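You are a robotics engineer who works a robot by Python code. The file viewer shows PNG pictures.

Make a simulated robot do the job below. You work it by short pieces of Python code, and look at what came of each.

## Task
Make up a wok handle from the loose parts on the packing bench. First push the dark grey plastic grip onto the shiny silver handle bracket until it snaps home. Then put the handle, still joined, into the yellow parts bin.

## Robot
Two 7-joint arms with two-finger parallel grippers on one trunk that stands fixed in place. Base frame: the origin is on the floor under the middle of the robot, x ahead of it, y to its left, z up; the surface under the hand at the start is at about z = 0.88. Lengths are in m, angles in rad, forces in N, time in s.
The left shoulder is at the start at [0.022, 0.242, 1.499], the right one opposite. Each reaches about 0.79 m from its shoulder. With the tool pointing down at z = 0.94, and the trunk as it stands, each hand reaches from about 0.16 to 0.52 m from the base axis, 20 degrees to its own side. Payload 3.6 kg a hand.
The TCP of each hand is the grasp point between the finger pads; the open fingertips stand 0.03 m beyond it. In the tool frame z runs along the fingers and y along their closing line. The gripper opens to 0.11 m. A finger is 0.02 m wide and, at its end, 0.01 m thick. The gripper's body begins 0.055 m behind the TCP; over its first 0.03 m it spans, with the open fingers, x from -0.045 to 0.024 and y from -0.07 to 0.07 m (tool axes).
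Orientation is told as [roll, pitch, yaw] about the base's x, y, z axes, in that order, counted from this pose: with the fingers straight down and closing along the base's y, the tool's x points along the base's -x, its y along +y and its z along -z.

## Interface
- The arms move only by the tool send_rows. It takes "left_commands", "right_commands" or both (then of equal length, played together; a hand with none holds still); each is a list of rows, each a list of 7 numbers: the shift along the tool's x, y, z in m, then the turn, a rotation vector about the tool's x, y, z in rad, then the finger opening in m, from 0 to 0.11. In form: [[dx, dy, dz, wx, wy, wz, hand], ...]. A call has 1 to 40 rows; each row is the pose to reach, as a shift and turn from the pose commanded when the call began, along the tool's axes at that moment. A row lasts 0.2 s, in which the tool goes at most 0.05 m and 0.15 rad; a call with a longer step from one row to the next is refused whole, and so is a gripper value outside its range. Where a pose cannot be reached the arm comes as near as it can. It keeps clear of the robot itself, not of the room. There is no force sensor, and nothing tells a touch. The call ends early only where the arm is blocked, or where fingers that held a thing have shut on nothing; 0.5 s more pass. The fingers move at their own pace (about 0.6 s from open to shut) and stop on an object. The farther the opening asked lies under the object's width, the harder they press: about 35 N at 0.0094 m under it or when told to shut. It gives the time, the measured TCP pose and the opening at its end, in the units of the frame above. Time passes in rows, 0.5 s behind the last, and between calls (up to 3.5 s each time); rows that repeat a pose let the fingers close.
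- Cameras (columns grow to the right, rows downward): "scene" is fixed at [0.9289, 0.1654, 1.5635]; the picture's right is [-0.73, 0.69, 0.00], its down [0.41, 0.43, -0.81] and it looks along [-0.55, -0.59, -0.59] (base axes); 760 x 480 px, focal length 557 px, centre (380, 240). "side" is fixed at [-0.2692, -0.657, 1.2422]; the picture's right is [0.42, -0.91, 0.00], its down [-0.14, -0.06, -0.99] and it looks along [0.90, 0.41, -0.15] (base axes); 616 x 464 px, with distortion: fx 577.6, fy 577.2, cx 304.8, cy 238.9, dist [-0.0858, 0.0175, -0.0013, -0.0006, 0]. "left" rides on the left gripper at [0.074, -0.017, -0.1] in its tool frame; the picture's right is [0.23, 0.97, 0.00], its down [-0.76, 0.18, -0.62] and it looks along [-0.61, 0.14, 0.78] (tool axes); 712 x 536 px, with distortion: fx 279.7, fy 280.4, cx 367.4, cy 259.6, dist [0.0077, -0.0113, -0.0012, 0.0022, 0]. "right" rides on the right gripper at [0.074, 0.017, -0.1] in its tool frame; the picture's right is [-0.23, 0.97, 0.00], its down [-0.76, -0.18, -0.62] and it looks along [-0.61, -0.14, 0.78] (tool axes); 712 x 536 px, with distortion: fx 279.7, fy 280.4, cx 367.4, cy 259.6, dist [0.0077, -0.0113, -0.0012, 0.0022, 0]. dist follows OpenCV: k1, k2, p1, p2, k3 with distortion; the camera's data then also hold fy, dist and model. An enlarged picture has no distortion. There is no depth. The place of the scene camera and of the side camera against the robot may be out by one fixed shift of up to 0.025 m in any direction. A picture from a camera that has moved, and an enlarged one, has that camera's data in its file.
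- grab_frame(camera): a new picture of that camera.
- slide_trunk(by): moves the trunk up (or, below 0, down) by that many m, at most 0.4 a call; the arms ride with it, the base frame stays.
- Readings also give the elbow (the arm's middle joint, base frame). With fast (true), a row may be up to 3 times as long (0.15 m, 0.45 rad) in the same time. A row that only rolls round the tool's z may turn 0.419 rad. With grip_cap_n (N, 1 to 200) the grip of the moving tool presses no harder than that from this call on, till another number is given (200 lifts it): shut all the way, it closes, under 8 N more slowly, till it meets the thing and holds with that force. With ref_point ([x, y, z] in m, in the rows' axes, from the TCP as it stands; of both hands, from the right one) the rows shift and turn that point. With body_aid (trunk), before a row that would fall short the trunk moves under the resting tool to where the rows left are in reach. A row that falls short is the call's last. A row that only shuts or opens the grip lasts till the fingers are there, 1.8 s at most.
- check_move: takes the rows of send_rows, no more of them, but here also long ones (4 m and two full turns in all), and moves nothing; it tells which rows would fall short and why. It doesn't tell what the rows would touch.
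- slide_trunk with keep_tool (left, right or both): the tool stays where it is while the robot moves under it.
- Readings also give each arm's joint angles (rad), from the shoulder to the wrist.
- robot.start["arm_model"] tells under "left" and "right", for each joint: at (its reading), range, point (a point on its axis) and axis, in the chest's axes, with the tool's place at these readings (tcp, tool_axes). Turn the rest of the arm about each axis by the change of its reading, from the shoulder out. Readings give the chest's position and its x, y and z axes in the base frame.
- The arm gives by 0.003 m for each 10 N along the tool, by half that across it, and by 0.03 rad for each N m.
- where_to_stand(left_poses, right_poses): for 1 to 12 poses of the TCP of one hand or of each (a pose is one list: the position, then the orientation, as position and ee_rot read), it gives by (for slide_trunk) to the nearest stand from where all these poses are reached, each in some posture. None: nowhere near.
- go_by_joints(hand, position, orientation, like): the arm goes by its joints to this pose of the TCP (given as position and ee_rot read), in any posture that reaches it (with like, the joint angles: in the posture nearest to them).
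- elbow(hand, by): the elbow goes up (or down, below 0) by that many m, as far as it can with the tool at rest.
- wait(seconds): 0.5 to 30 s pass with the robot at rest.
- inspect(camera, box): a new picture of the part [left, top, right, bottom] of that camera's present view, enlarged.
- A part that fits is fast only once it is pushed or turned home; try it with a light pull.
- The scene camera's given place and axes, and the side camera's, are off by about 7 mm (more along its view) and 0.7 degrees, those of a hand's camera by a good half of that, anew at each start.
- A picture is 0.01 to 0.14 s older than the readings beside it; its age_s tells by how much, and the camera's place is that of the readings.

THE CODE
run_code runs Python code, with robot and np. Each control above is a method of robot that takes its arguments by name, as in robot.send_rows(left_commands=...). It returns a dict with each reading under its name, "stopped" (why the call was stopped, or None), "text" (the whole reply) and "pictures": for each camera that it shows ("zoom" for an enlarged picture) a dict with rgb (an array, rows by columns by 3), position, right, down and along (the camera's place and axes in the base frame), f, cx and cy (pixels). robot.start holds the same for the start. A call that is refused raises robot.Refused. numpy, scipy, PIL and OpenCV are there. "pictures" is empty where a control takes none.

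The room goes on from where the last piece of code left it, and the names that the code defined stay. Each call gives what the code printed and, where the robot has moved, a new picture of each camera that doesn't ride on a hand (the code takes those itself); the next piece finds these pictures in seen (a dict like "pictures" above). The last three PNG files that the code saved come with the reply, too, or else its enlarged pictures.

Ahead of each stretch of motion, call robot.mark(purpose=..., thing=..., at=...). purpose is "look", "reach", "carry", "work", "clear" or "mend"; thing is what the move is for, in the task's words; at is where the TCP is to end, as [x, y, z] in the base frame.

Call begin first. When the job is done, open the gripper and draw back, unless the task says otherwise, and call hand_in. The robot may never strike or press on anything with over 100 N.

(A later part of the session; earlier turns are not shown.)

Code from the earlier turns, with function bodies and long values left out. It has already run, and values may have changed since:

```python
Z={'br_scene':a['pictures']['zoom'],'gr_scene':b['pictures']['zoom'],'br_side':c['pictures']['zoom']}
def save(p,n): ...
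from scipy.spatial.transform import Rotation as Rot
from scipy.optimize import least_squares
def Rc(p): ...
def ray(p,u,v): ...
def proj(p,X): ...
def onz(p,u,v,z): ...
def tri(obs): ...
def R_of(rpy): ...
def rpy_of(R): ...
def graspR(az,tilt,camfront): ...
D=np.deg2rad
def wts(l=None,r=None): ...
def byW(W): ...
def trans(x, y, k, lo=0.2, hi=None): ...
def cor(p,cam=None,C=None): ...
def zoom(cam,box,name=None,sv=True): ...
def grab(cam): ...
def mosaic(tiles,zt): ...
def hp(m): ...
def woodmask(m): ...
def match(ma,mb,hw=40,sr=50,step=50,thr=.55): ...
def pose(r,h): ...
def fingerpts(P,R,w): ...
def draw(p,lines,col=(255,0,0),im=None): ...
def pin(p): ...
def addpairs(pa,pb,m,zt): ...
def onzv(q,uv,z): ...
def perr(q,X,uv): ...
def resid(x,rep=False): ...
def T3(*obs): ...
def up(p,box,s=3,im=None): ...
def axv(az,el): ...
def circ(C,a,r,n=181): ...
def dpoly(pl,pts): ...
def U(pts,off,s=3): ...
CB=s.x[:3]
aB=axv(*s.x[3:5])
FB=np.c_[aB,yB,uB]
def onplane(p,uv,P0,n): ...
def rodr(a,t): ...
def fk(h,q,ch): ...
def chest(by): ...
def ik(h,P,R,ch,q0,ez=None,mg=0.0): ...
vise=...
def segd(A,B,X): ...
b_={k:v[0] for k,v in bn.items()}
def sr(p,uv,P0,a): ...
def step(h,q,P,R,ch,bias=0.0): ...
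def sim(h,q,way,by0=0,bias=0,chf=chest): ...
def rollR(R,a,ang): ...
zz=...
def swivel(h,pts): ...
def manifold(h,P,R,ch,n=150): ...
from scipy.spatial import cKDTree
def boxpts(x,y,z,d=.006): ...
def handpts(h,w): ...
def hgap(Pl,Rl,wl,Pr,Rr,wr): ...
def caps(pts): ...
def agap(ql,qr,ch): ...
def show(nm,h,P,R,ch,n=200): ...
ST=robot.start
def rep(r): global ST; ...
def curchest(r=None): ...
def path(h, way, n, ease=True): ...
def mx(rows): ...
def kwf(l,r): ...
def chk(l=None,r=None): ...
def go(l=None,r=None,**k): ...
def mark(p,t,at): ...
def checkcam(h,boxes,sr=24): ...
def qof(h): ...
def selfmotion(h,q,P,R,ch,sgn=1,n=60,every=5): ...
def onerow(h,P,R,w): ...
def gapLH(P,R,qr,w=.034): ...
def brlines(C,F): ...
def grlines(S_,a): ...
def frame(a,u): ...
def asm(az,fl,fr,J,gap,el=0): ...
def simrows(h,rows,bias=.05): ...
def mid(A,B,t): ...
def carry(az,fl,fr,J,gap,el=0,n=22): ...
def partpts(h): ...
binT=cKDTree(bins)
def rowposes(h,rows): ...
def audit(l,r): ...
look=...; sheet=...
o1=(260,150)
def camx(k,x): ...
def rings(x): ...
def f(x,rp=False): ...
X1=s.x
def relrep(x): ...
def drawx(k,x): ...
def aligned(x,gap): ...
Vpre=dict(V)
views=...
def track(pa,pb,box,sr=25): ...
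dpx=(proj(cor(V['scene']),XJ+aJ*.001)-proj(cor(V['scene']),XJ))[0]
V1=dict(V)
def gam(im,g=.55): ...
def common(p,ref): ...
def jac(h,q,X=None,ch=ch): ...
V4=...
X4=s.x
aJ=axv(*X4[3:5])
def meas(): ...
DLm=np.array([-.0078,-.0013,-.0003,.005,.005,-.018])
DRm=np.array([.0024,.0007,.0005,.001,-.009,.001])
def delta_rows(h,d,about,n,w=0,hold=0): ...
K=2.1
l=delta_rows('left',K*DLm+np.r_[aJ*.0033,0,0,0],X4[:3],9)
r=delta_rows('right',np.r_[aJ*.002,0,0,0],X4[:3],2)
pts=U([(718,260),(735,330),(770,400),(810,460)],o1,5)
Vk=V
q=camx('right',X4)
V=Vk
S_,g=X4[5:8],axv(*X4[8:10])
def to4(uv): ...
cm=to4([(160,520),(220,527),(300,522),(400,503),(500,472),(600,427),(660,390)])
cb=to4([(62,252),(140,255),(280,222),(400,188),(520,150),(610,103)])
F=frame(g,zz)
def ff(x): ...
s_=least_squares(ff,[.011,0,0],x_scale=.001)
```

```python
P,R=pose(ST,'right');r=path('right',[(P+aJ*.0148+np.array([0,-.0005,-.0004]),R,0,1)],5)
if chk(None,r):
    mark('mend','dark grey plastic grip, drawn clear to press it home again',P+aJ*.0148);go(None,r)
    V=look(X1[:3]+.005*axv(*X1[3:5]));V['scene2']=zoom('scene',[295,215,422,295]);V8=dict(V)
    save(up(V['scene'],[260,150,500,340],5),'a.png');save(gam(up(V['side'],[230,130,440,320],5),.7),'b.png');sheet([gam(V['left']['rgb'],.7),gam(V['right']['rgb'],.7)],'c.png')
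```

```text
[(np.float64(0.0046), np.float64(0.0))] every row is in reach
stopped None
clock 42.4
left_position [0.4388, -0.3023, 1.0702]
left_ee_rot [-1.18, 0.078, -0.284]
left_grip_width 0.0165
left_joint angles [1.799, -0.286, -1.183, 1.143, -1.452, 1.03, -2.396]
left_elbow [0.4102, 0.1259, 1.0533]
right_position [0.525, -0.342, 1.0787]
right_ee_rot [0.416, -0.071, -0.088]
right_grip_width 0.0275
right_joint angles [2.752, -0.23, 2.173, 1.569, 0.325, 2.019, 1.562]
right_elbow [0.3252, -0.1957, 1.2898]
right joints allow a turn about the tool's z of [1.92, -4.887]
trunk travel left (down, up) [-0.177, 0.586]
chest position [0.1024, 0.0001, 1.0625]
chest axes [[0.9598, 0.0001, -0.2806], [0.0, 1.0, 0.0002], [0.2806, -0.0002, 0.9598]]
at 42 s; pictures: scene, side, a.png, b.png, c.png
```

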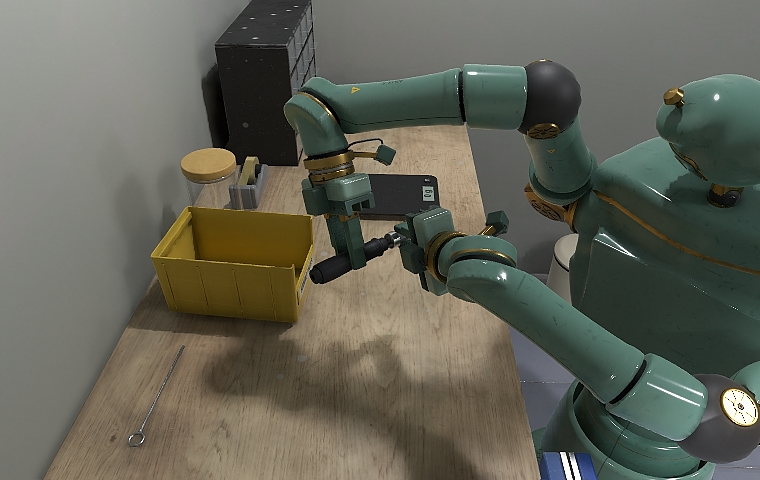

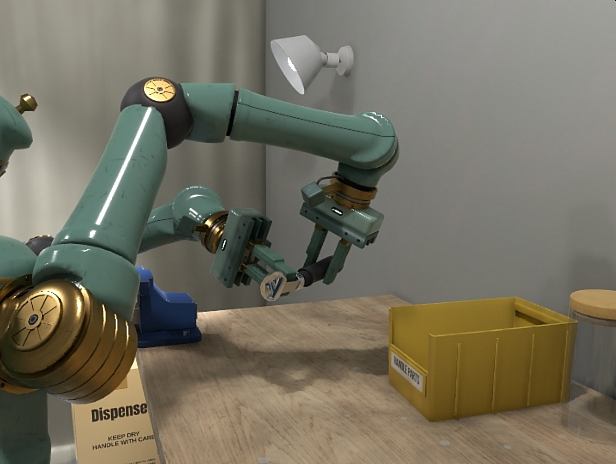

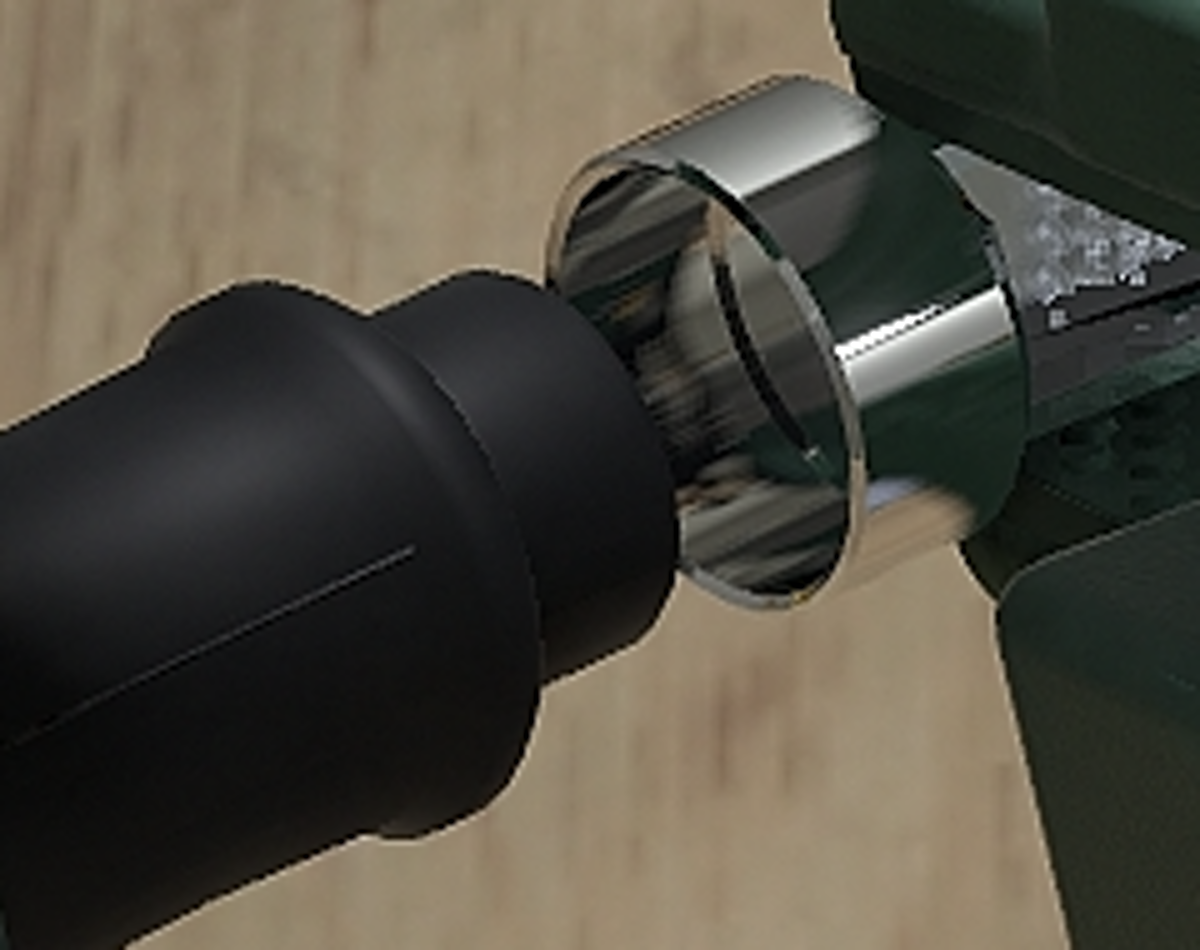

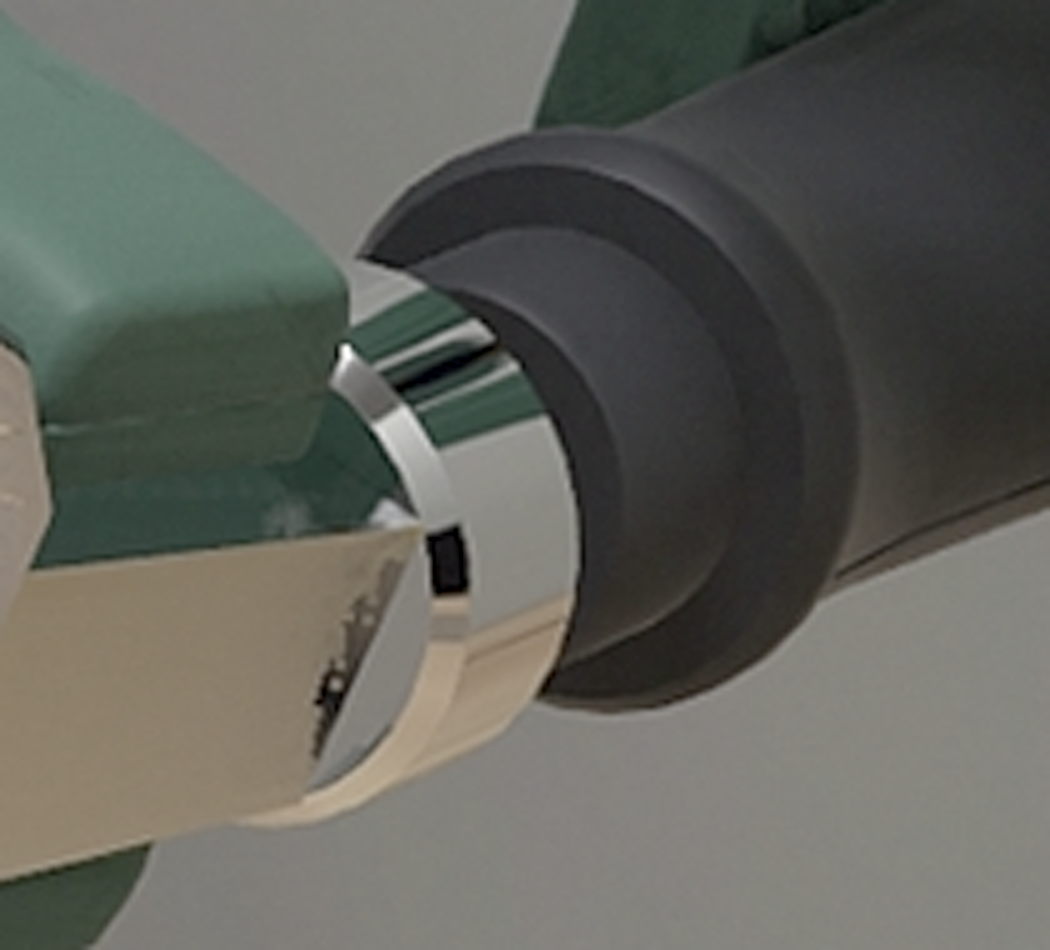

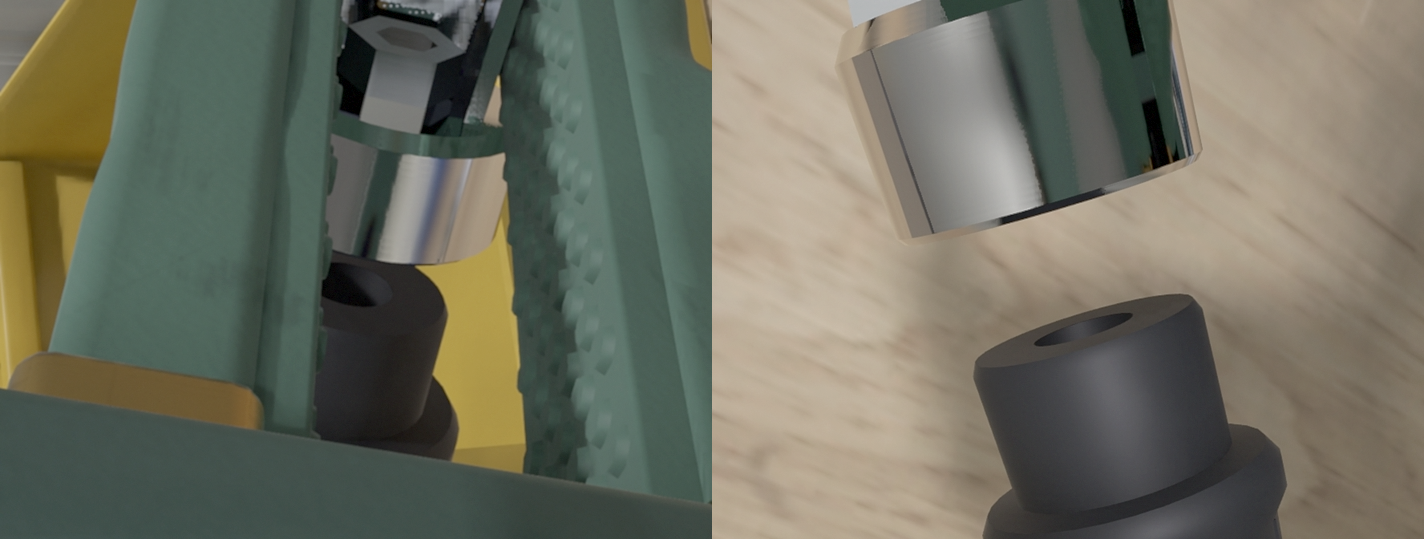

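```python
print([(V8[k]['cx']-V4[k]['cx'],V8[k]['cy']-V4[k]['cy']) for k in('scene','side')])
def moved(X,ds,dd):
    return tri([(cor(V8[k]),*(proj(cor(V4[k]),X)[0]+np.array(d)/5)) for k,d in(('scene',ds),('side',dd))])
C8,e1=moved(X4[:3],(2,-6),(6,8));S8,e2=moved(X4[5:8],(17,-22),(-16,-23));rel=(S8-C8)@frame(aJ,zz);print(rel*1e3,e1,e2)
latc=-(frame(aJ,zz)@np.r_[0,rel[1:]]);gap=rel[0]
P,R=pose(ST,'right');K=1.6
dR=Rot.from_rotvec(-K*DRm[3:]).as_matrix();Pseat=P+latc-aJ*(gap+.0108+.0008)
r=path('right',[(P+latc-aJ*(gap-.002),R,0,.22),(Pseat,R,0,.38),(C8-K*DRm[:3]+dR@(Pseat-C8),dR@R,0,.4)],14);r+=[r[-1]]
l=[[0.]*7]*8+delta_rows('left',-K*DLm,C8,6,hold=1)
if np.abs(rel[1:]).max()<.002 and chk(l,r):
    mark('work','dark grey plastic grip onto the shiny silver handle bracket',Pseat);go(l,r);views();meas();V9=dict(V)
```

```text
[(0.0, 0.0), (0.0, 0.0)]
[ 9.1468  0.0817 -0.4115] [0.0, 0.0] [0.0, 0.0]
[(np.float64(0.0029), np.float64(0.008)), (np.float64(0.0044), np.float64(0.004))] every row is in reach
stopped None
clock 45.9
left_position [0.4393, -0.303, 1.0695]
left_ee_rot [-1.183, 0.081, -0.284]
left_grip_width 0.0165
left_joint angles [1.798, -0.288, -1.182, 1.136, -1.447, 1.033, -2.405]
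left_elbow [0.411, 0.1262, 1.0521]
right_position [0.506, -0.342, 1.0787]
right_ee_rot [0.413, -0.075, -0.094]
right_grip_width 0.0275
right_joint angles [2.786, -0.264, 2.155, 1.658, 0.319, 2.005, 1.524]
right_elbow [0.3159, -0.1838, 1.2968]
left joints allow a turn about the tool's z of [0.524, -6.283]
right joints allow a turn about the tool's z of [2.269, -4.712]
trunk travel left (down, up) [-0.177, 0.586]
chest position [0.1022, 0.0001, 1.0625]
chest axes [[0.9599, 0.0001, -0.2805], [0.0, 1.0, 0.0002], [0.2805, -0.0002, 0.9599]]
left [ 4.1686  0.4372 -0.5756]
right [-14.4585  -0.8663   1.162 ]
left hand [-13.3603   7.078 ] 0.88 axial mm 4.43
bracket in hand (array([  3.0073, -18.9045], dtype=float32), 0.77) grip in hand (array([-0.006 ,  0.0285], dtype=float32), 0.99) cup vs grip (array([0.1868, 0.4202], dtype=float32), 0.93)
at 46 s; pictures: scene, side, a.png, b.png, c.png
```

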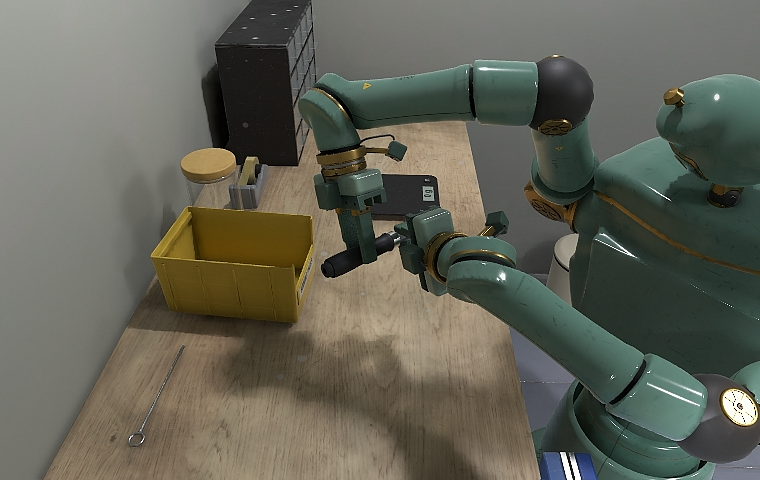

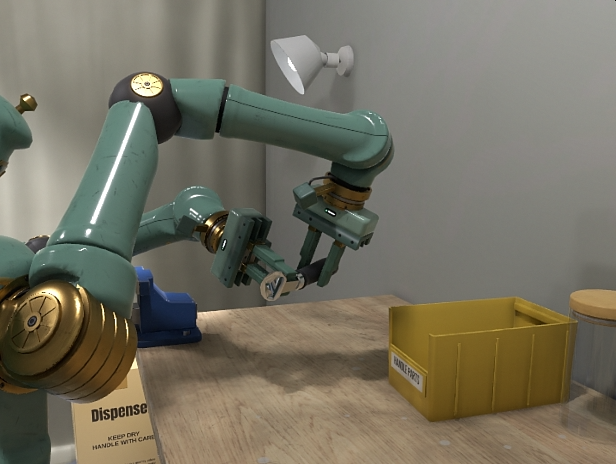

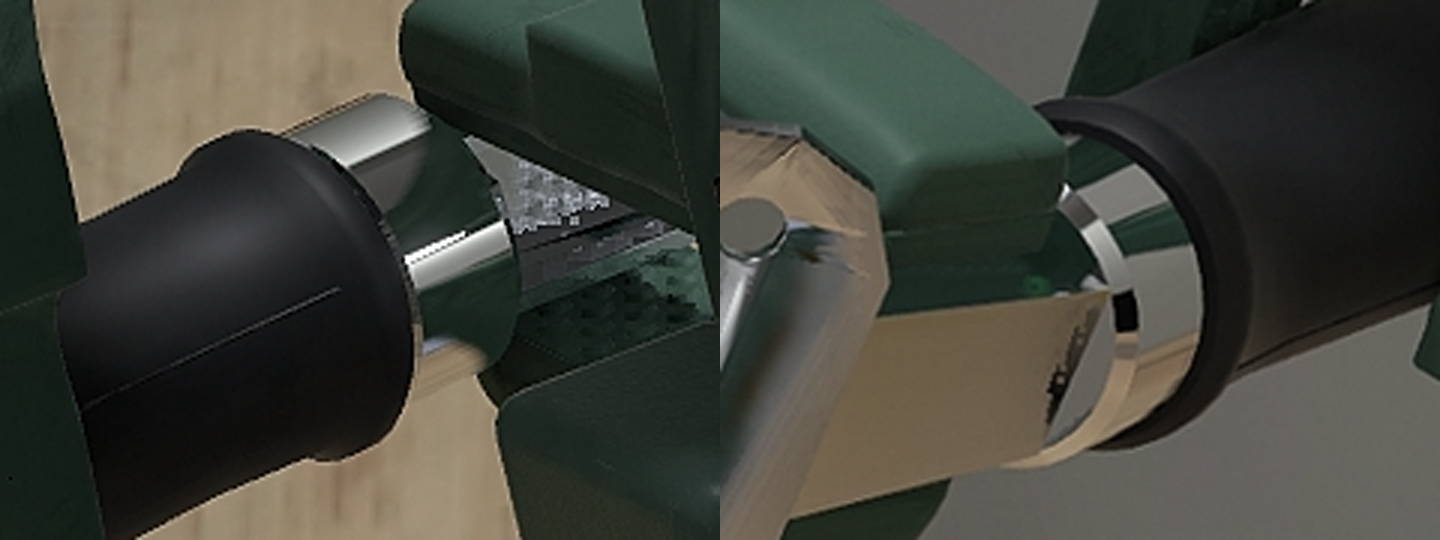

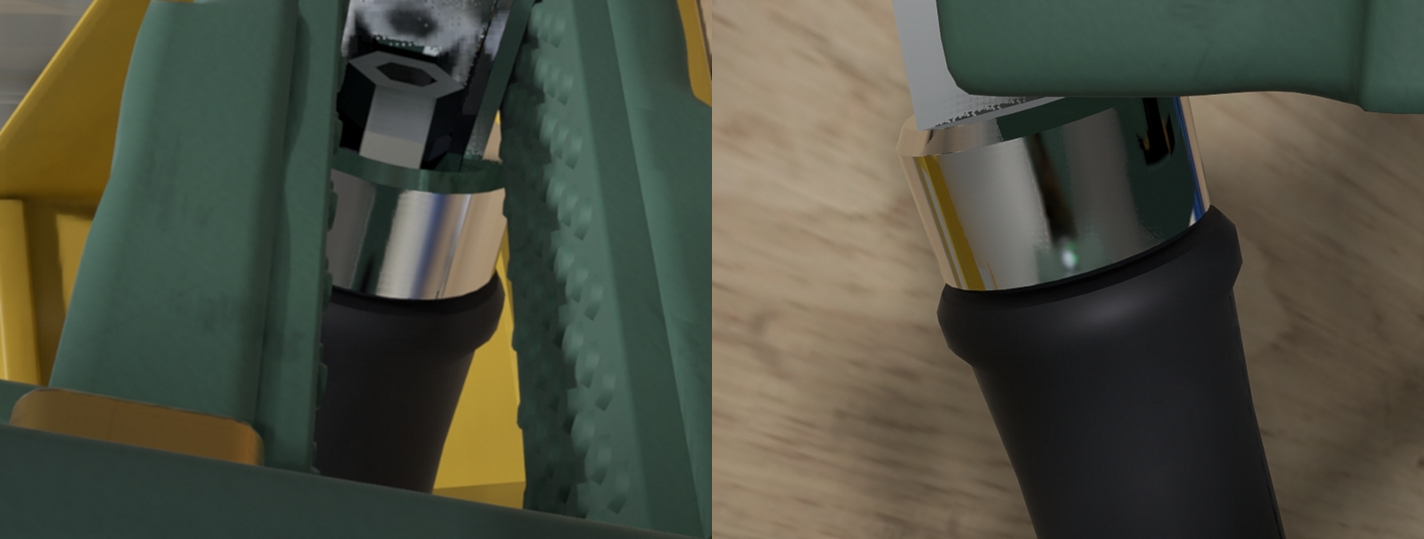

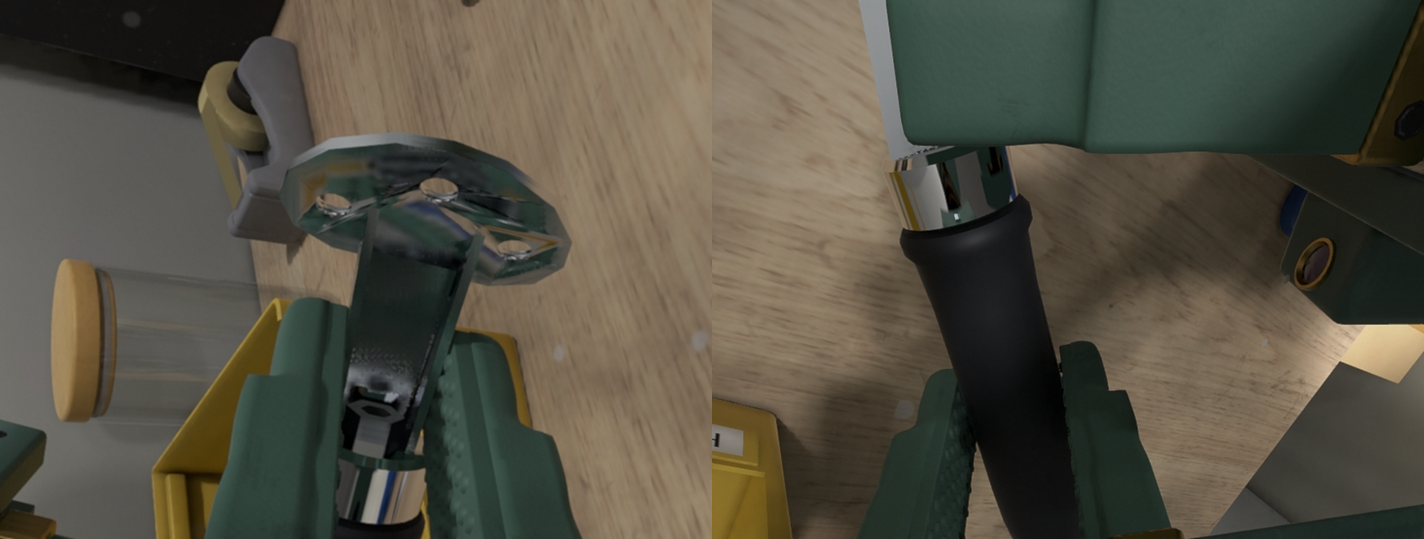

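```python
l=delta_rows('left',K*DLm,C8,8);r=delta_rows('right',K*DRm+np.r_[aJ*.0024,0,0,0],C8,8)
if chk(l,r):
    mark('work','light pull on the grip to check the snap fit',pose(ST,'right')[0]+aJ*.001);go(l,r);views();meas();V10=dict(V)
    for nm,bx in[('left finger',[425,105,500,190]),('left hand',[515,60,600,215])]:
        d,m=track(V8['scene'],V['scene'],bx);print(nm,d,m,'dragged mm',round(d@dpx/(dpx@dpx),2))
    d,m=track(V8['scene'],V['scene'],[170,300,300,410]);print('right finger',d,m,round(d@dpx/(dpx@dpx),2),'commanded',-(gap+.0108-.0016)*1e3)
```

```text
[(np.float64(0.0023), np.float64(0.006)), (np.float64(0.0012), np.float64(0.003))] every row is in reach
stopped None
clock 47.9
left_position [0.4397, -0.3032, 1.0698]
left_ee_rot [-1.18, 0.078, -0.274]
left_grip_width 0.0165
left_joint angles [1.801, -0.284, -1.187, 1.145, -1.456, 1.023, -2.384]
left_elbow [0.411, 0.1314, 1.0553]
right_position [0.507, -0.3418, 1.0797]
right_ee_rot [0.416, -0.073, -0.089]
right_grip_width 0.0275
right_joint angles [2.784, -0.258, 2.159, 1.651, 0.316, 2.012, 1.518]
right_elbow [0.3171, -0.1867, 1.2957]
left joints allow a turn about the tool's z of [0.524, -6.283]
right joints allow a turn about the tool's z of [2.094, -4.712]
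trunk travel left (down, up) [-0.177, 0.586]
chest position [0.1022, 0.0, 1.0625]
chest axes [[0.9599, 0.0001, -0.2804], [0.0, 1.0, 0.0003], [0.2804, -0.0002, 0.9599]]
left [ 4.5888  0.27   -0.2832]
right [-13.4599  -0.5866   2.1441]
left hand [-13.2939   4.2423] 0.89 axial mm 4.06
bracket in hand (array([  2.8825, -19.4915], dtype=float32), 0.8) grip in hand (array([-0.0083,  0.036 ], dtype=float32), 0.99) cup vs grip (array([0.287 , 0.2601], dtype=float32), 0.94)
left finger [-4.1328  0.0713] 0.99 dragged mm 1.1
left hand [-1.882  -0.7684] 0.93 dragged mm 0.4
right finger [ 62.8665 -32.814 ] 0.99 -20.78 commanded -18.34678107062033
at 48 s; pictures: scene, side, a.png, b.png, c.png
```

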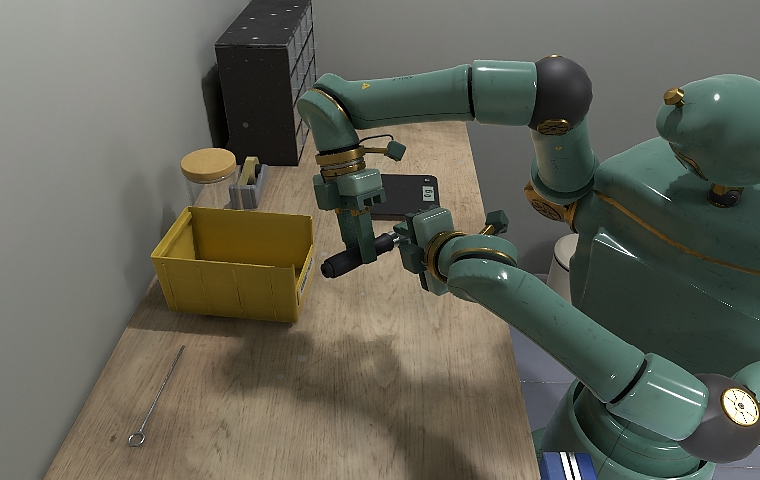

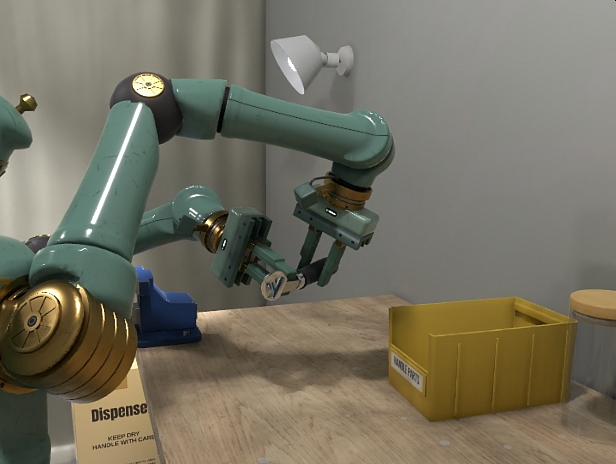

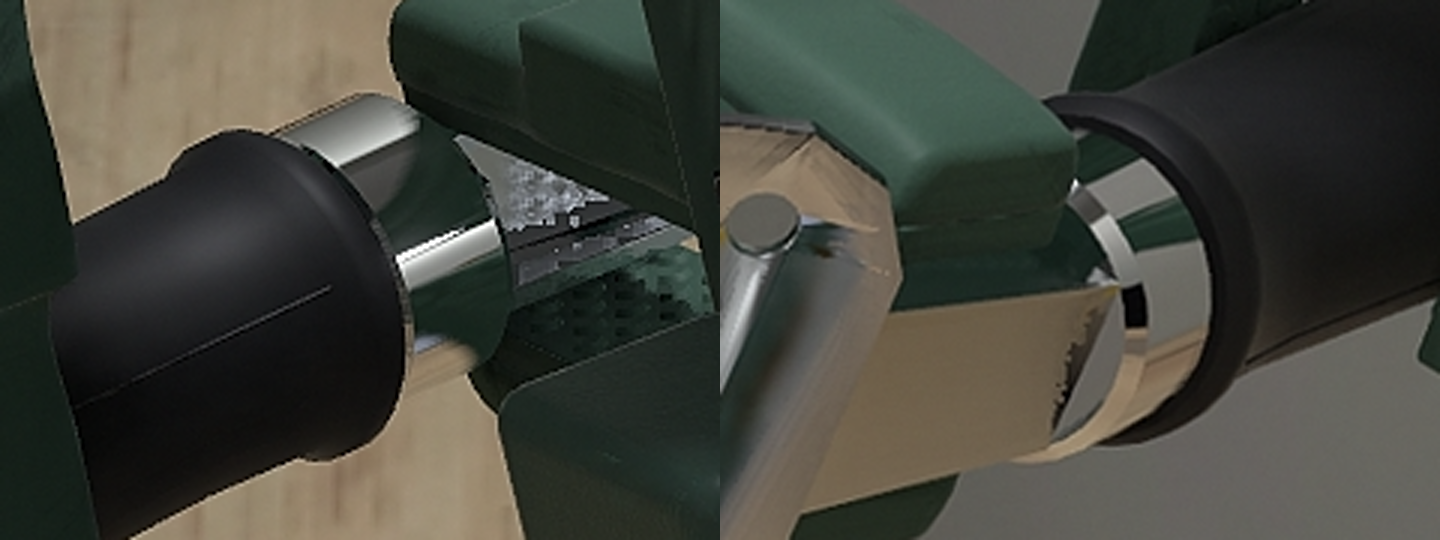

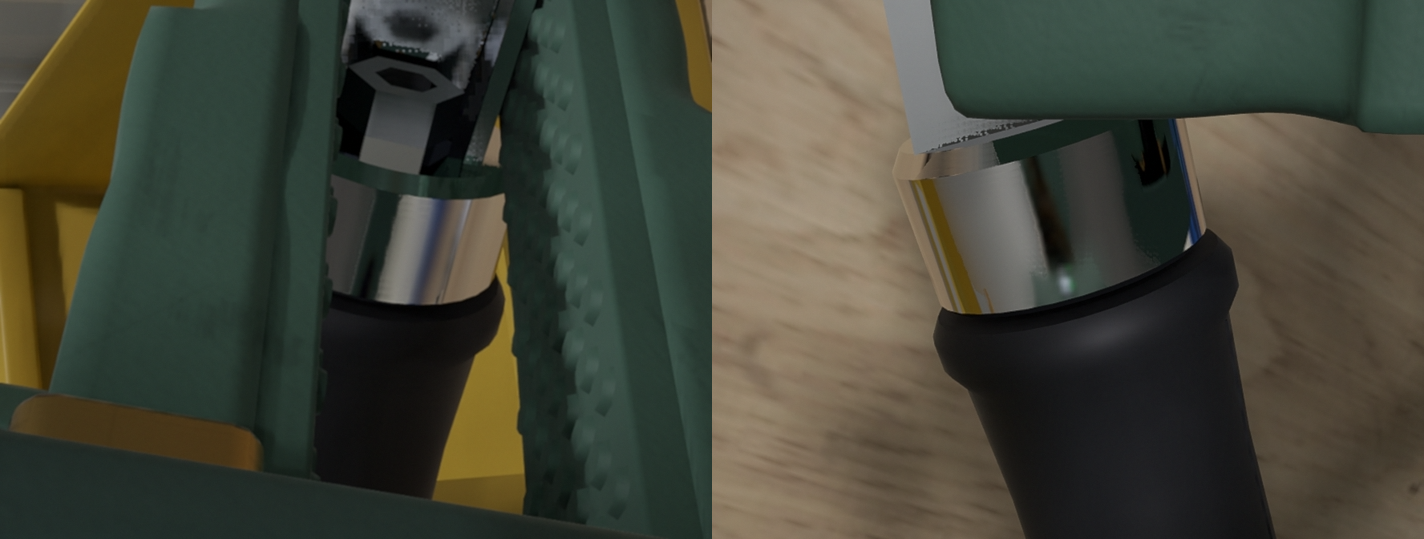

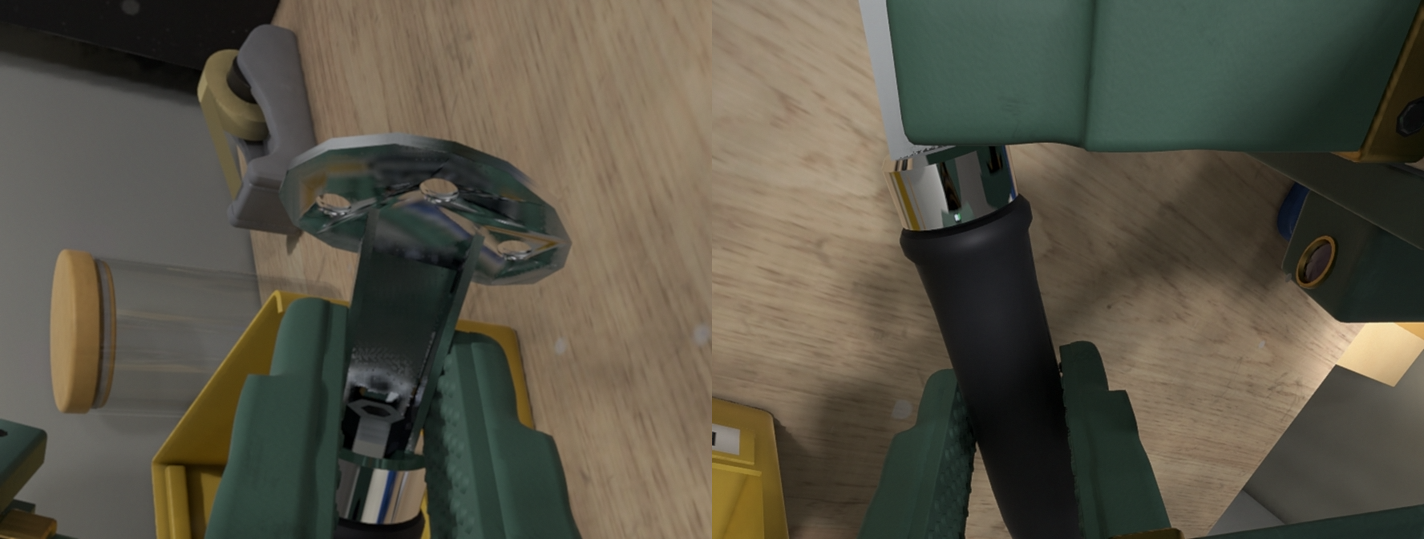

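```python
ch=curchest();PL,RL=pose(ST,'left');PR,RR=pose(ST,'right')
# handle model in the right tool frame
aR=RR.T@(-aJ);Cm=C8+aJ*.001;cM=RR.T@(Cm-PR);cR=cM+aR*.0108;FBt=RR.T@frame(aJ,-RL[:,2]);print(aR,cR,FBt)
Pt=PL-.075*RL[:,2]+np.array([-.02,0,.01])
back=path('left',[(PL-.03*RL[:,2]+np.array([-.005,0,0]),RL,.055,.45),(Pt,RL,.055,.55)],6)
l=[[0.]*6+[w] for w in(.02,.032,.044)]+[b[:6]+[.055] for b in back]
ql,_=simrows('left',l,0);print([round(segd(*fk('left',q,ch)[2][[3,5]],vise),3) for q in ql])
if chk(l):
    mark('clear','shiny silver handle bracket',Pt);go(l);views();print('cup vs grip',track(V1['r2'],V['r2'],[172,150,320,205]),'grip in hand',track(Vpre['r2'],V['r2'],[180,240,330,290]));V11=dict(V)
    sheet([zoom('scene',[305,205,432,285])['rgb'],V['side']['rgb']],'a.png')
```

```text
[ 0.9985  0.0144 -0.0536] [ 0.0647 -0.      0.0171] [[-0.9985  0.0539 -0.0132]
 [-0.0144 -0.0202  0.9997]
 [ 0.0536  0.9983  0.0209]]
[np.float64(0.106), np.float64(0.106), np.float64(0.106), np.float64(0.105), np.float64(0.105), np.float64(0.108), np.float64(0.114), np.float64(0.122), np.float64(0.126)]
[(np.float64(0.0205), np.float64(0.0))] every row is in reach
stopped None
clock 50.4
left_position [0.4398, -0.2359, 1.1089]
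left_ee_rot [-1.178, 0.08, -0.28]
left_grip_width 0.0548
left_joint angles [1.841, -0.086, -1.138, 1.374, -1.438, 1.079, -2.295]
left_elbow [0.4279, 0.1894, 1.0676]
right_position [0.5068, -0.3414, 1.0796]
right_ee_rot [0.417, -0.072, -0.084]
right_grip_width 0.0275
right_joint angles [2.784, -0.257, 2.159, 1.646, 0.314, 2.012, 1.517]
right_elbow [0.3176, -0.1872, 1.2972]
left joints allow a turn about the tool's z of [0.698, -6.283]
trunk travel left (down, up) [-0.177, 0.586]
chest position [0.1022, 0.0, 1.0625]
chest axes [[0.9599, 0.0001, -0.2805], [0.0, 1.0, 0.0003], [0.2805, -0.0003, 0.9599]]
left [-0.0114 67.3604 38.9066]
right [-13.6932  -0.204    2.0483]
cup vs grip (array([0.0446, 0.0114], dtype=float32), 0.71) grip in hand (array([-0.0255, -0.0076], dtype=float32), 0.99)
at 50 s; pictures: scene, side, b.png, c.png, a.png
```

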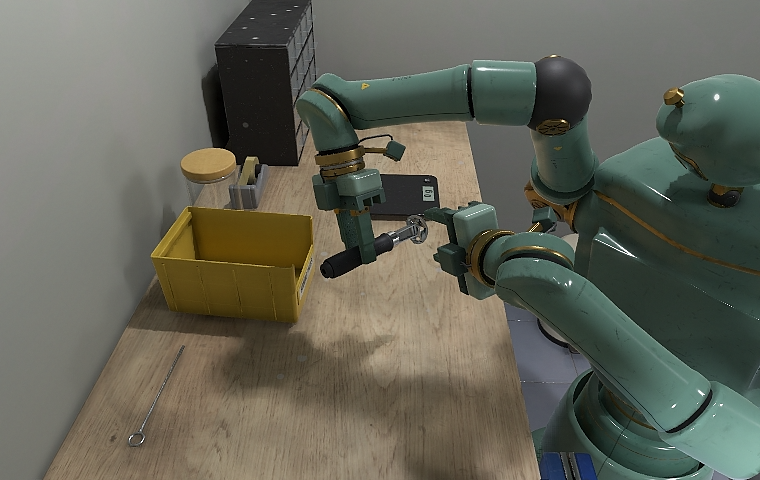

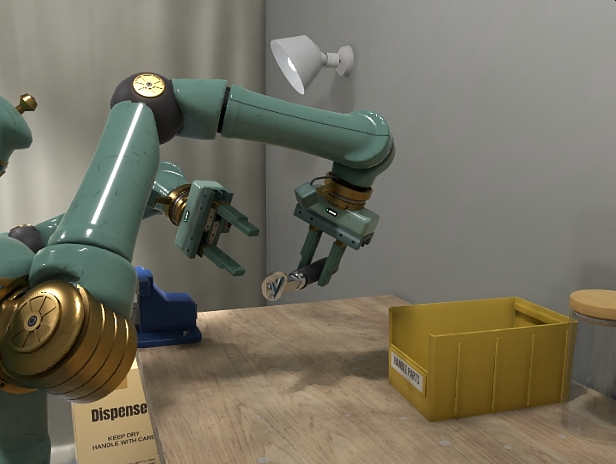

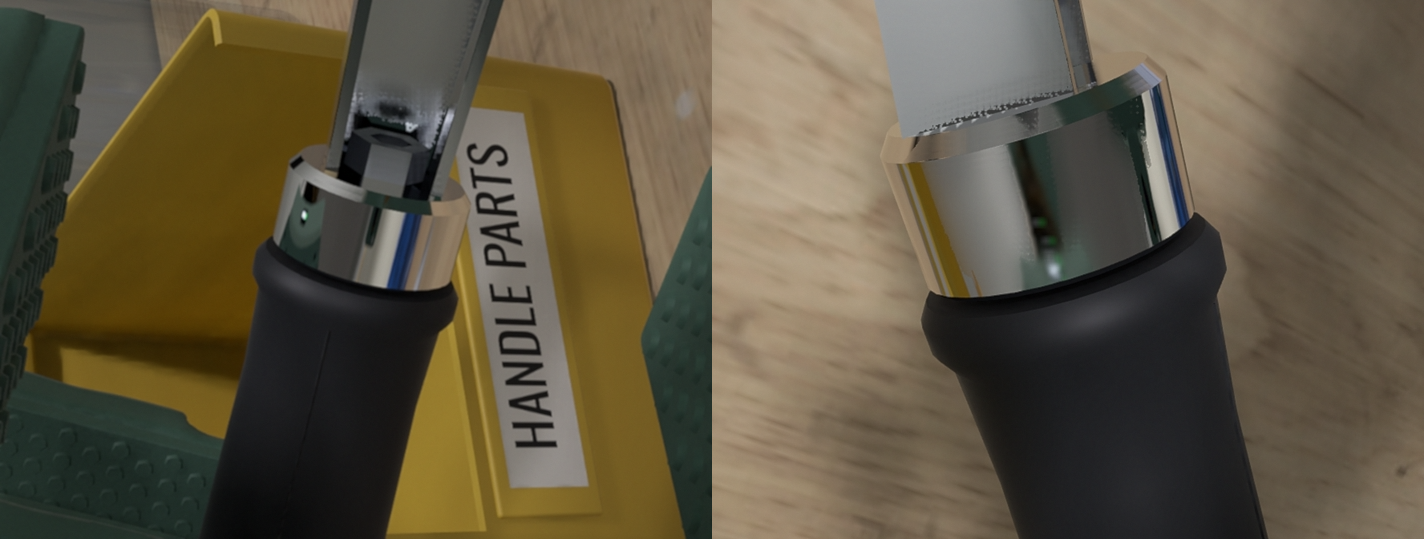

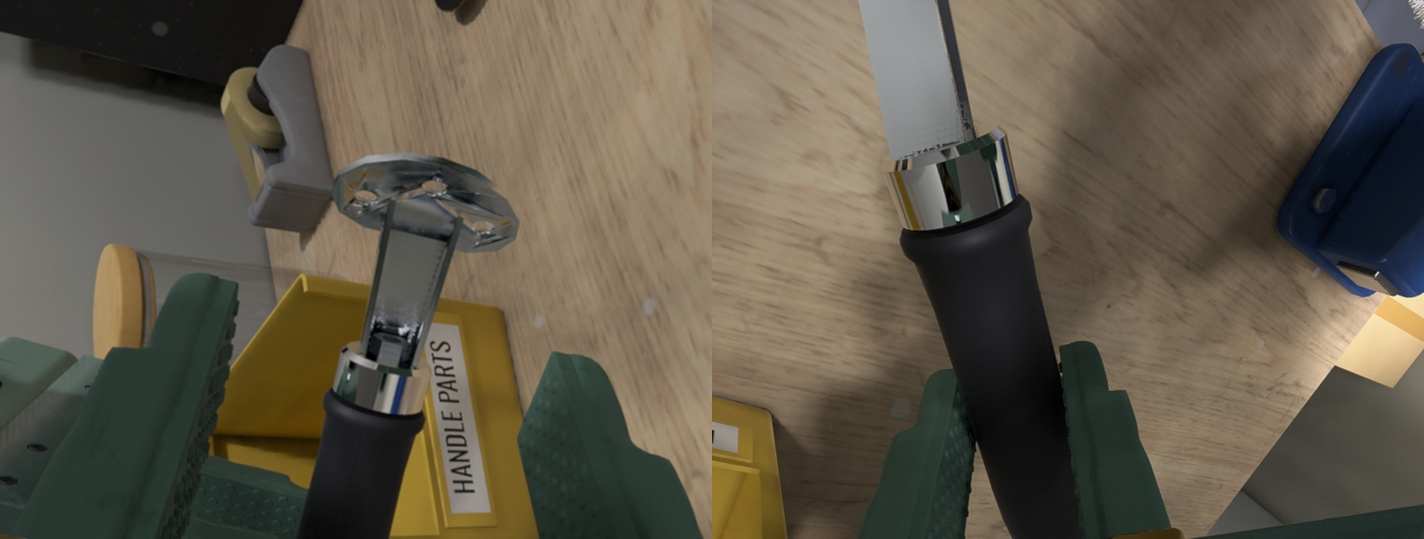

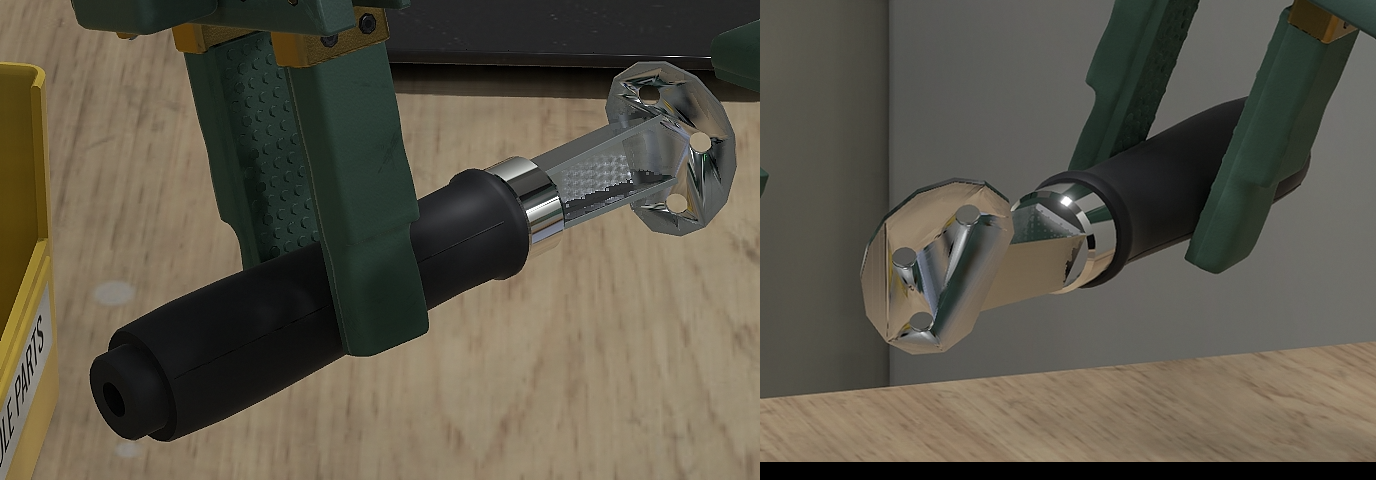

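```python
hA,hB_,hM=np.array([[0.5687,-0.1808,0.8876],[0.5516,-0.1563,0.8878],[0.5531,-0.1731,0.8935]]);npl=np.cross(hB_-hA,hM-hA)
outl=np.array([(onplane(Z['br_scene'],uv,hA,npl)-CB)@FB for uv in U([(295,36),(390,38),(490,70),(580,135),(652,262),(662,345),(640,410),(590,462),(520,477),(200,418),(125,385),(80,330),(62,245),(92,150),(175,75)],(250,80))]);print((outl*1e3).round(1).T)
prof=lambda s:np.interp(s,[0,.0115,.0116,.0145,.0185,.036,.062,.087,.1,.119,.1195,.1273],[.0103,.0103,.0134,.0146,.0128,.0127,.0139,.0149,.0152,.0143,.0107,.0107])
HP=np.vstack([circ(cR-aR*s,aR,prof(s),24) for s in np.r_[np.arange(.012,.12,.005),.119,.1273]]+[outl@FBt.T+cM,circ(cM+aR*.011,aR,.0126,24)])
dA=axv(D(-50.25),0);dN=np.cross(zz,dA);FC=(b_['fl']+b_['fr'])/2;FC[2]=0
def binpose(s,z,pitch=0,lat=0,roll=0):
    R=rollR(frame(axv(D(129.75),D(pitch)),zz),dA,D(roll))@frame(aR,-zz).T;g=cR-aR*cR[0]
    return FC+dA*s+dN*lat+zz*z-R@g,R
def binco(X): return np.c_[(X-FC)@dA,(X-FC)@dN,X[:,2]]
P,R=binpose(.132,.902,3);B=binco(HP@R.T+P);print(B.min(0),B.max(0),B[:-39,2].min(),B[-39:-24,2].min());B=binco(handpts('right',.04)@R.T+P);print(B[B[:,2]<1.01].min(0),B[B[:,2]<1.01].max(0))
PR,RR=pose(ST,'right');P1_,R1_=binpose(.0,1.052,-3,.012);P2_,R2_=binpose(.095,1.02,-3);P3_,R3_=binpose(.130,.978,0);P4_,R4_=binpose(.132,.935,2)
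r=path('right',[(P1_,mid(RR,R1_,.92),0,.45),(P2_,R2_,0,.22),(P3_,R3_,0,.17),(P4_,R4_,0,.16)],20)
HR=np.vstack([handpts('right',.0275),HP]);LT=cKDTree(handpts('left',.055)@pose(ST,'left')[1].T+pose(ST,'left')[0])
print(np.round([binT.query(HR@R.T+P)[0].min() for P,R in rowposes('right',r)],3),np.round(min(LT.query(HR@R.T+P)[0].min() for P,R in rowposes('right',r)),3))
for b in(0,.03):
    qr,e=simrows('right',r,b);print(e,qr[-1].round(2),fk('right',qr[-1],ch)[2][3],min(q[3] for q in qr))
chk(None,r+[onerow('right',*binpose(.132,.902,3),0)])
```

```text
[[-62.4 -63.2 -62.6 -60.4 -55.1 -51.4 -48.2 -45.3 -44.  -43.7 -44.5 -46.6 -50.4 -55.2 -59.5]
 [ -8.7  -1.3   6.9  14.7  21.7  23.4  22.5  19.3  14.1 -11.2 -17.4 -21.6 -24.1 -23.  -17.5]
 [ 19.6  20.5  19.7  16.9  10.4   5.8   1.9  -1.6  -3.2  -3.4  -2.3   0.3   5.   10.8  16. ]]
[ 0.0151 -0.0151  0.884 ] [0.195  0.0205 0.9314] 0.8849125196530966 0.8839958302606478
[ 0.1051 -0.0604  0.8926] [0.1773 0.0623 1.0093]
[0.092 0.085 0.076 0.066 0.054 0.043 0.037 0.04  0.045 0.048 0.052 0.046 0.031 0.024 0.02  0.017 0.015 0.015 0.015 0.013] 0.054
9.070084901009914e-05 [2.12 0.3  1.77 0.68 0.58 1.92 2.43] [ 0.4024 -0.36    1.1278] 0.6825776197797717
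7.239908410117124e-05 [1.98 0.29 1.4  0.68 0.86 2.13 2.28] [ 0.4085 -0.3595  1.0974] 0.682752312343971
[(np.float64(0.0409), np.float64(0.143))] every row is in reach
at 50 s; pictures: scene, side
```

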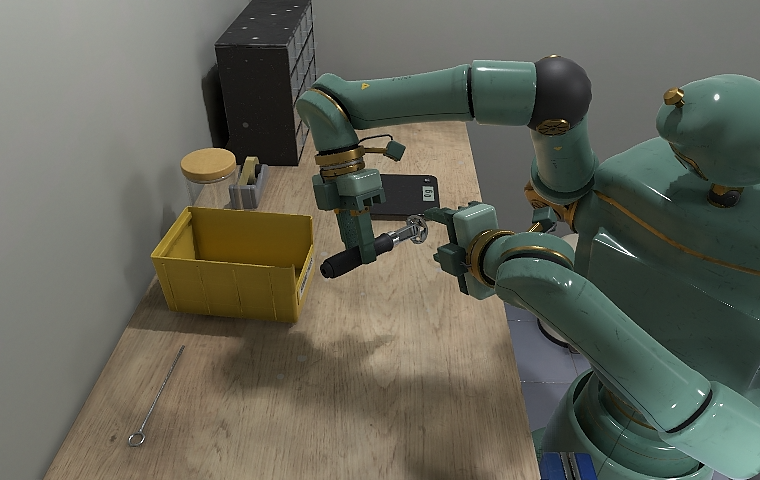

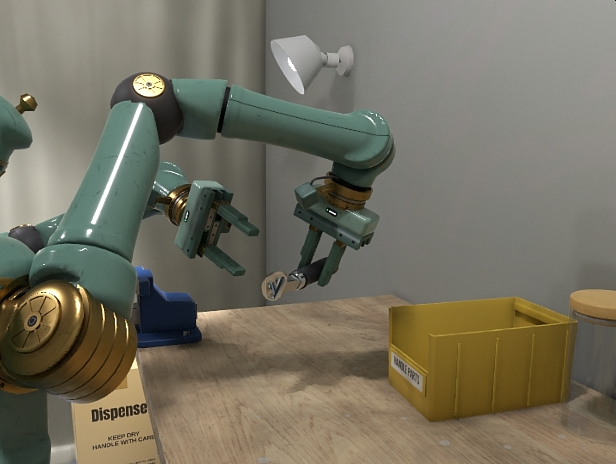

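```python
P3_,R3_=binpose(.134,.978,0,-.0005);P4_,R4_=binpose(.136,.938,2.5,-.0005)
r=path('right',[(P1_,mid(RR,R1_,.92),0,.45),(P2_,R2_,0,.22),(P3_,R3_,0,.17),(P4_,R4_,0,.16)],21)
if chk(None,r+[onerow('right',*binpose(.136,.902,3.3),0)]):
    mark('carry','wok handle into the yellow parts bin',binpose(.136,.902,3.3)[0]);go(None,r)
    pr=grab('right');r2=zoom('right',[190,0,600,308]);print(track(V11['r2'],r2,[172,150,330,290]))
    ps=zoom('scene',[135,175,335,330]);pd=zoom('side',[380,260,590,435]);P,R=pose(ST,'right')
    rail=[np.array([[x,y,-.055] for x,y in[(-.023,-.06),(.023,-.06),(.023,.06),(-.023,.06),(-.023,-.06)]])@R.T+P]
    flo=[np.array([FC+dA*s+dN*n+zz*z for s,n in[(.0027,-.0705),(.0027,.0705),(.227,.0705),(.227,-.0705),(.0027,-.0705)]]) for z in(.884,)]
    sheet([draw(ps,rail+flo),draw(pd,rail)],'a.png');pz=zoom('right',[130,0,610,361]);sheet([draw(pz,flo),gam(pz['rgb'],.7)],'b.png')
    B=binco(handpts('right',.04)@R.T+P);print(B[B[:,2]<1.05].min(0),B[B[:,2]<1.05].max(0))
```

```text
[(np.float64(0.039), np.float64(0.133))] every row is in reach
stopped None
clock 55.1
left_position [0.44, -0.2357, 1.1092]
left_ee_rot [-1.178, 0.08, -0.28]
left_grip_width 0.0548
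left_joint angles [1.838, -0.086, -1.138, 1.374, -1.438, 1.079, -2.299]
left_elbow [0.4274, 0.1899, 1.0645]
right_position [0.594, -0.5847, 0.9593]
right_ee_rot [0.003, -0.015, -0.864]
right_grip_width 0.0275
right_joint angles [2.107, 0.328, 1.751, 0.616, 0.583, 1.96, 2.436]
right_elbow [0.3988, -0.3707, 1.1246]
right joints allow a turn about the tool's z of [0.698, -5.76]
trunk travel left (down, up) [-0.177, 0.586]
chest position [0.101, -0.0006, 1.0645]
chest axes [[0.9602, 0.0001, -0.2792], [0.0, 1.0, 0.0002], [0.2792, -0.0002, 0.9602]]
(array([-0.6158,  0.4097], dtype=float32), 0.64)
[ 0.0278 -0.0606  0.9291] [0.1791 0.0622 1.0485]
at 55 s; pictures: scene, side, a.png, b.png
```

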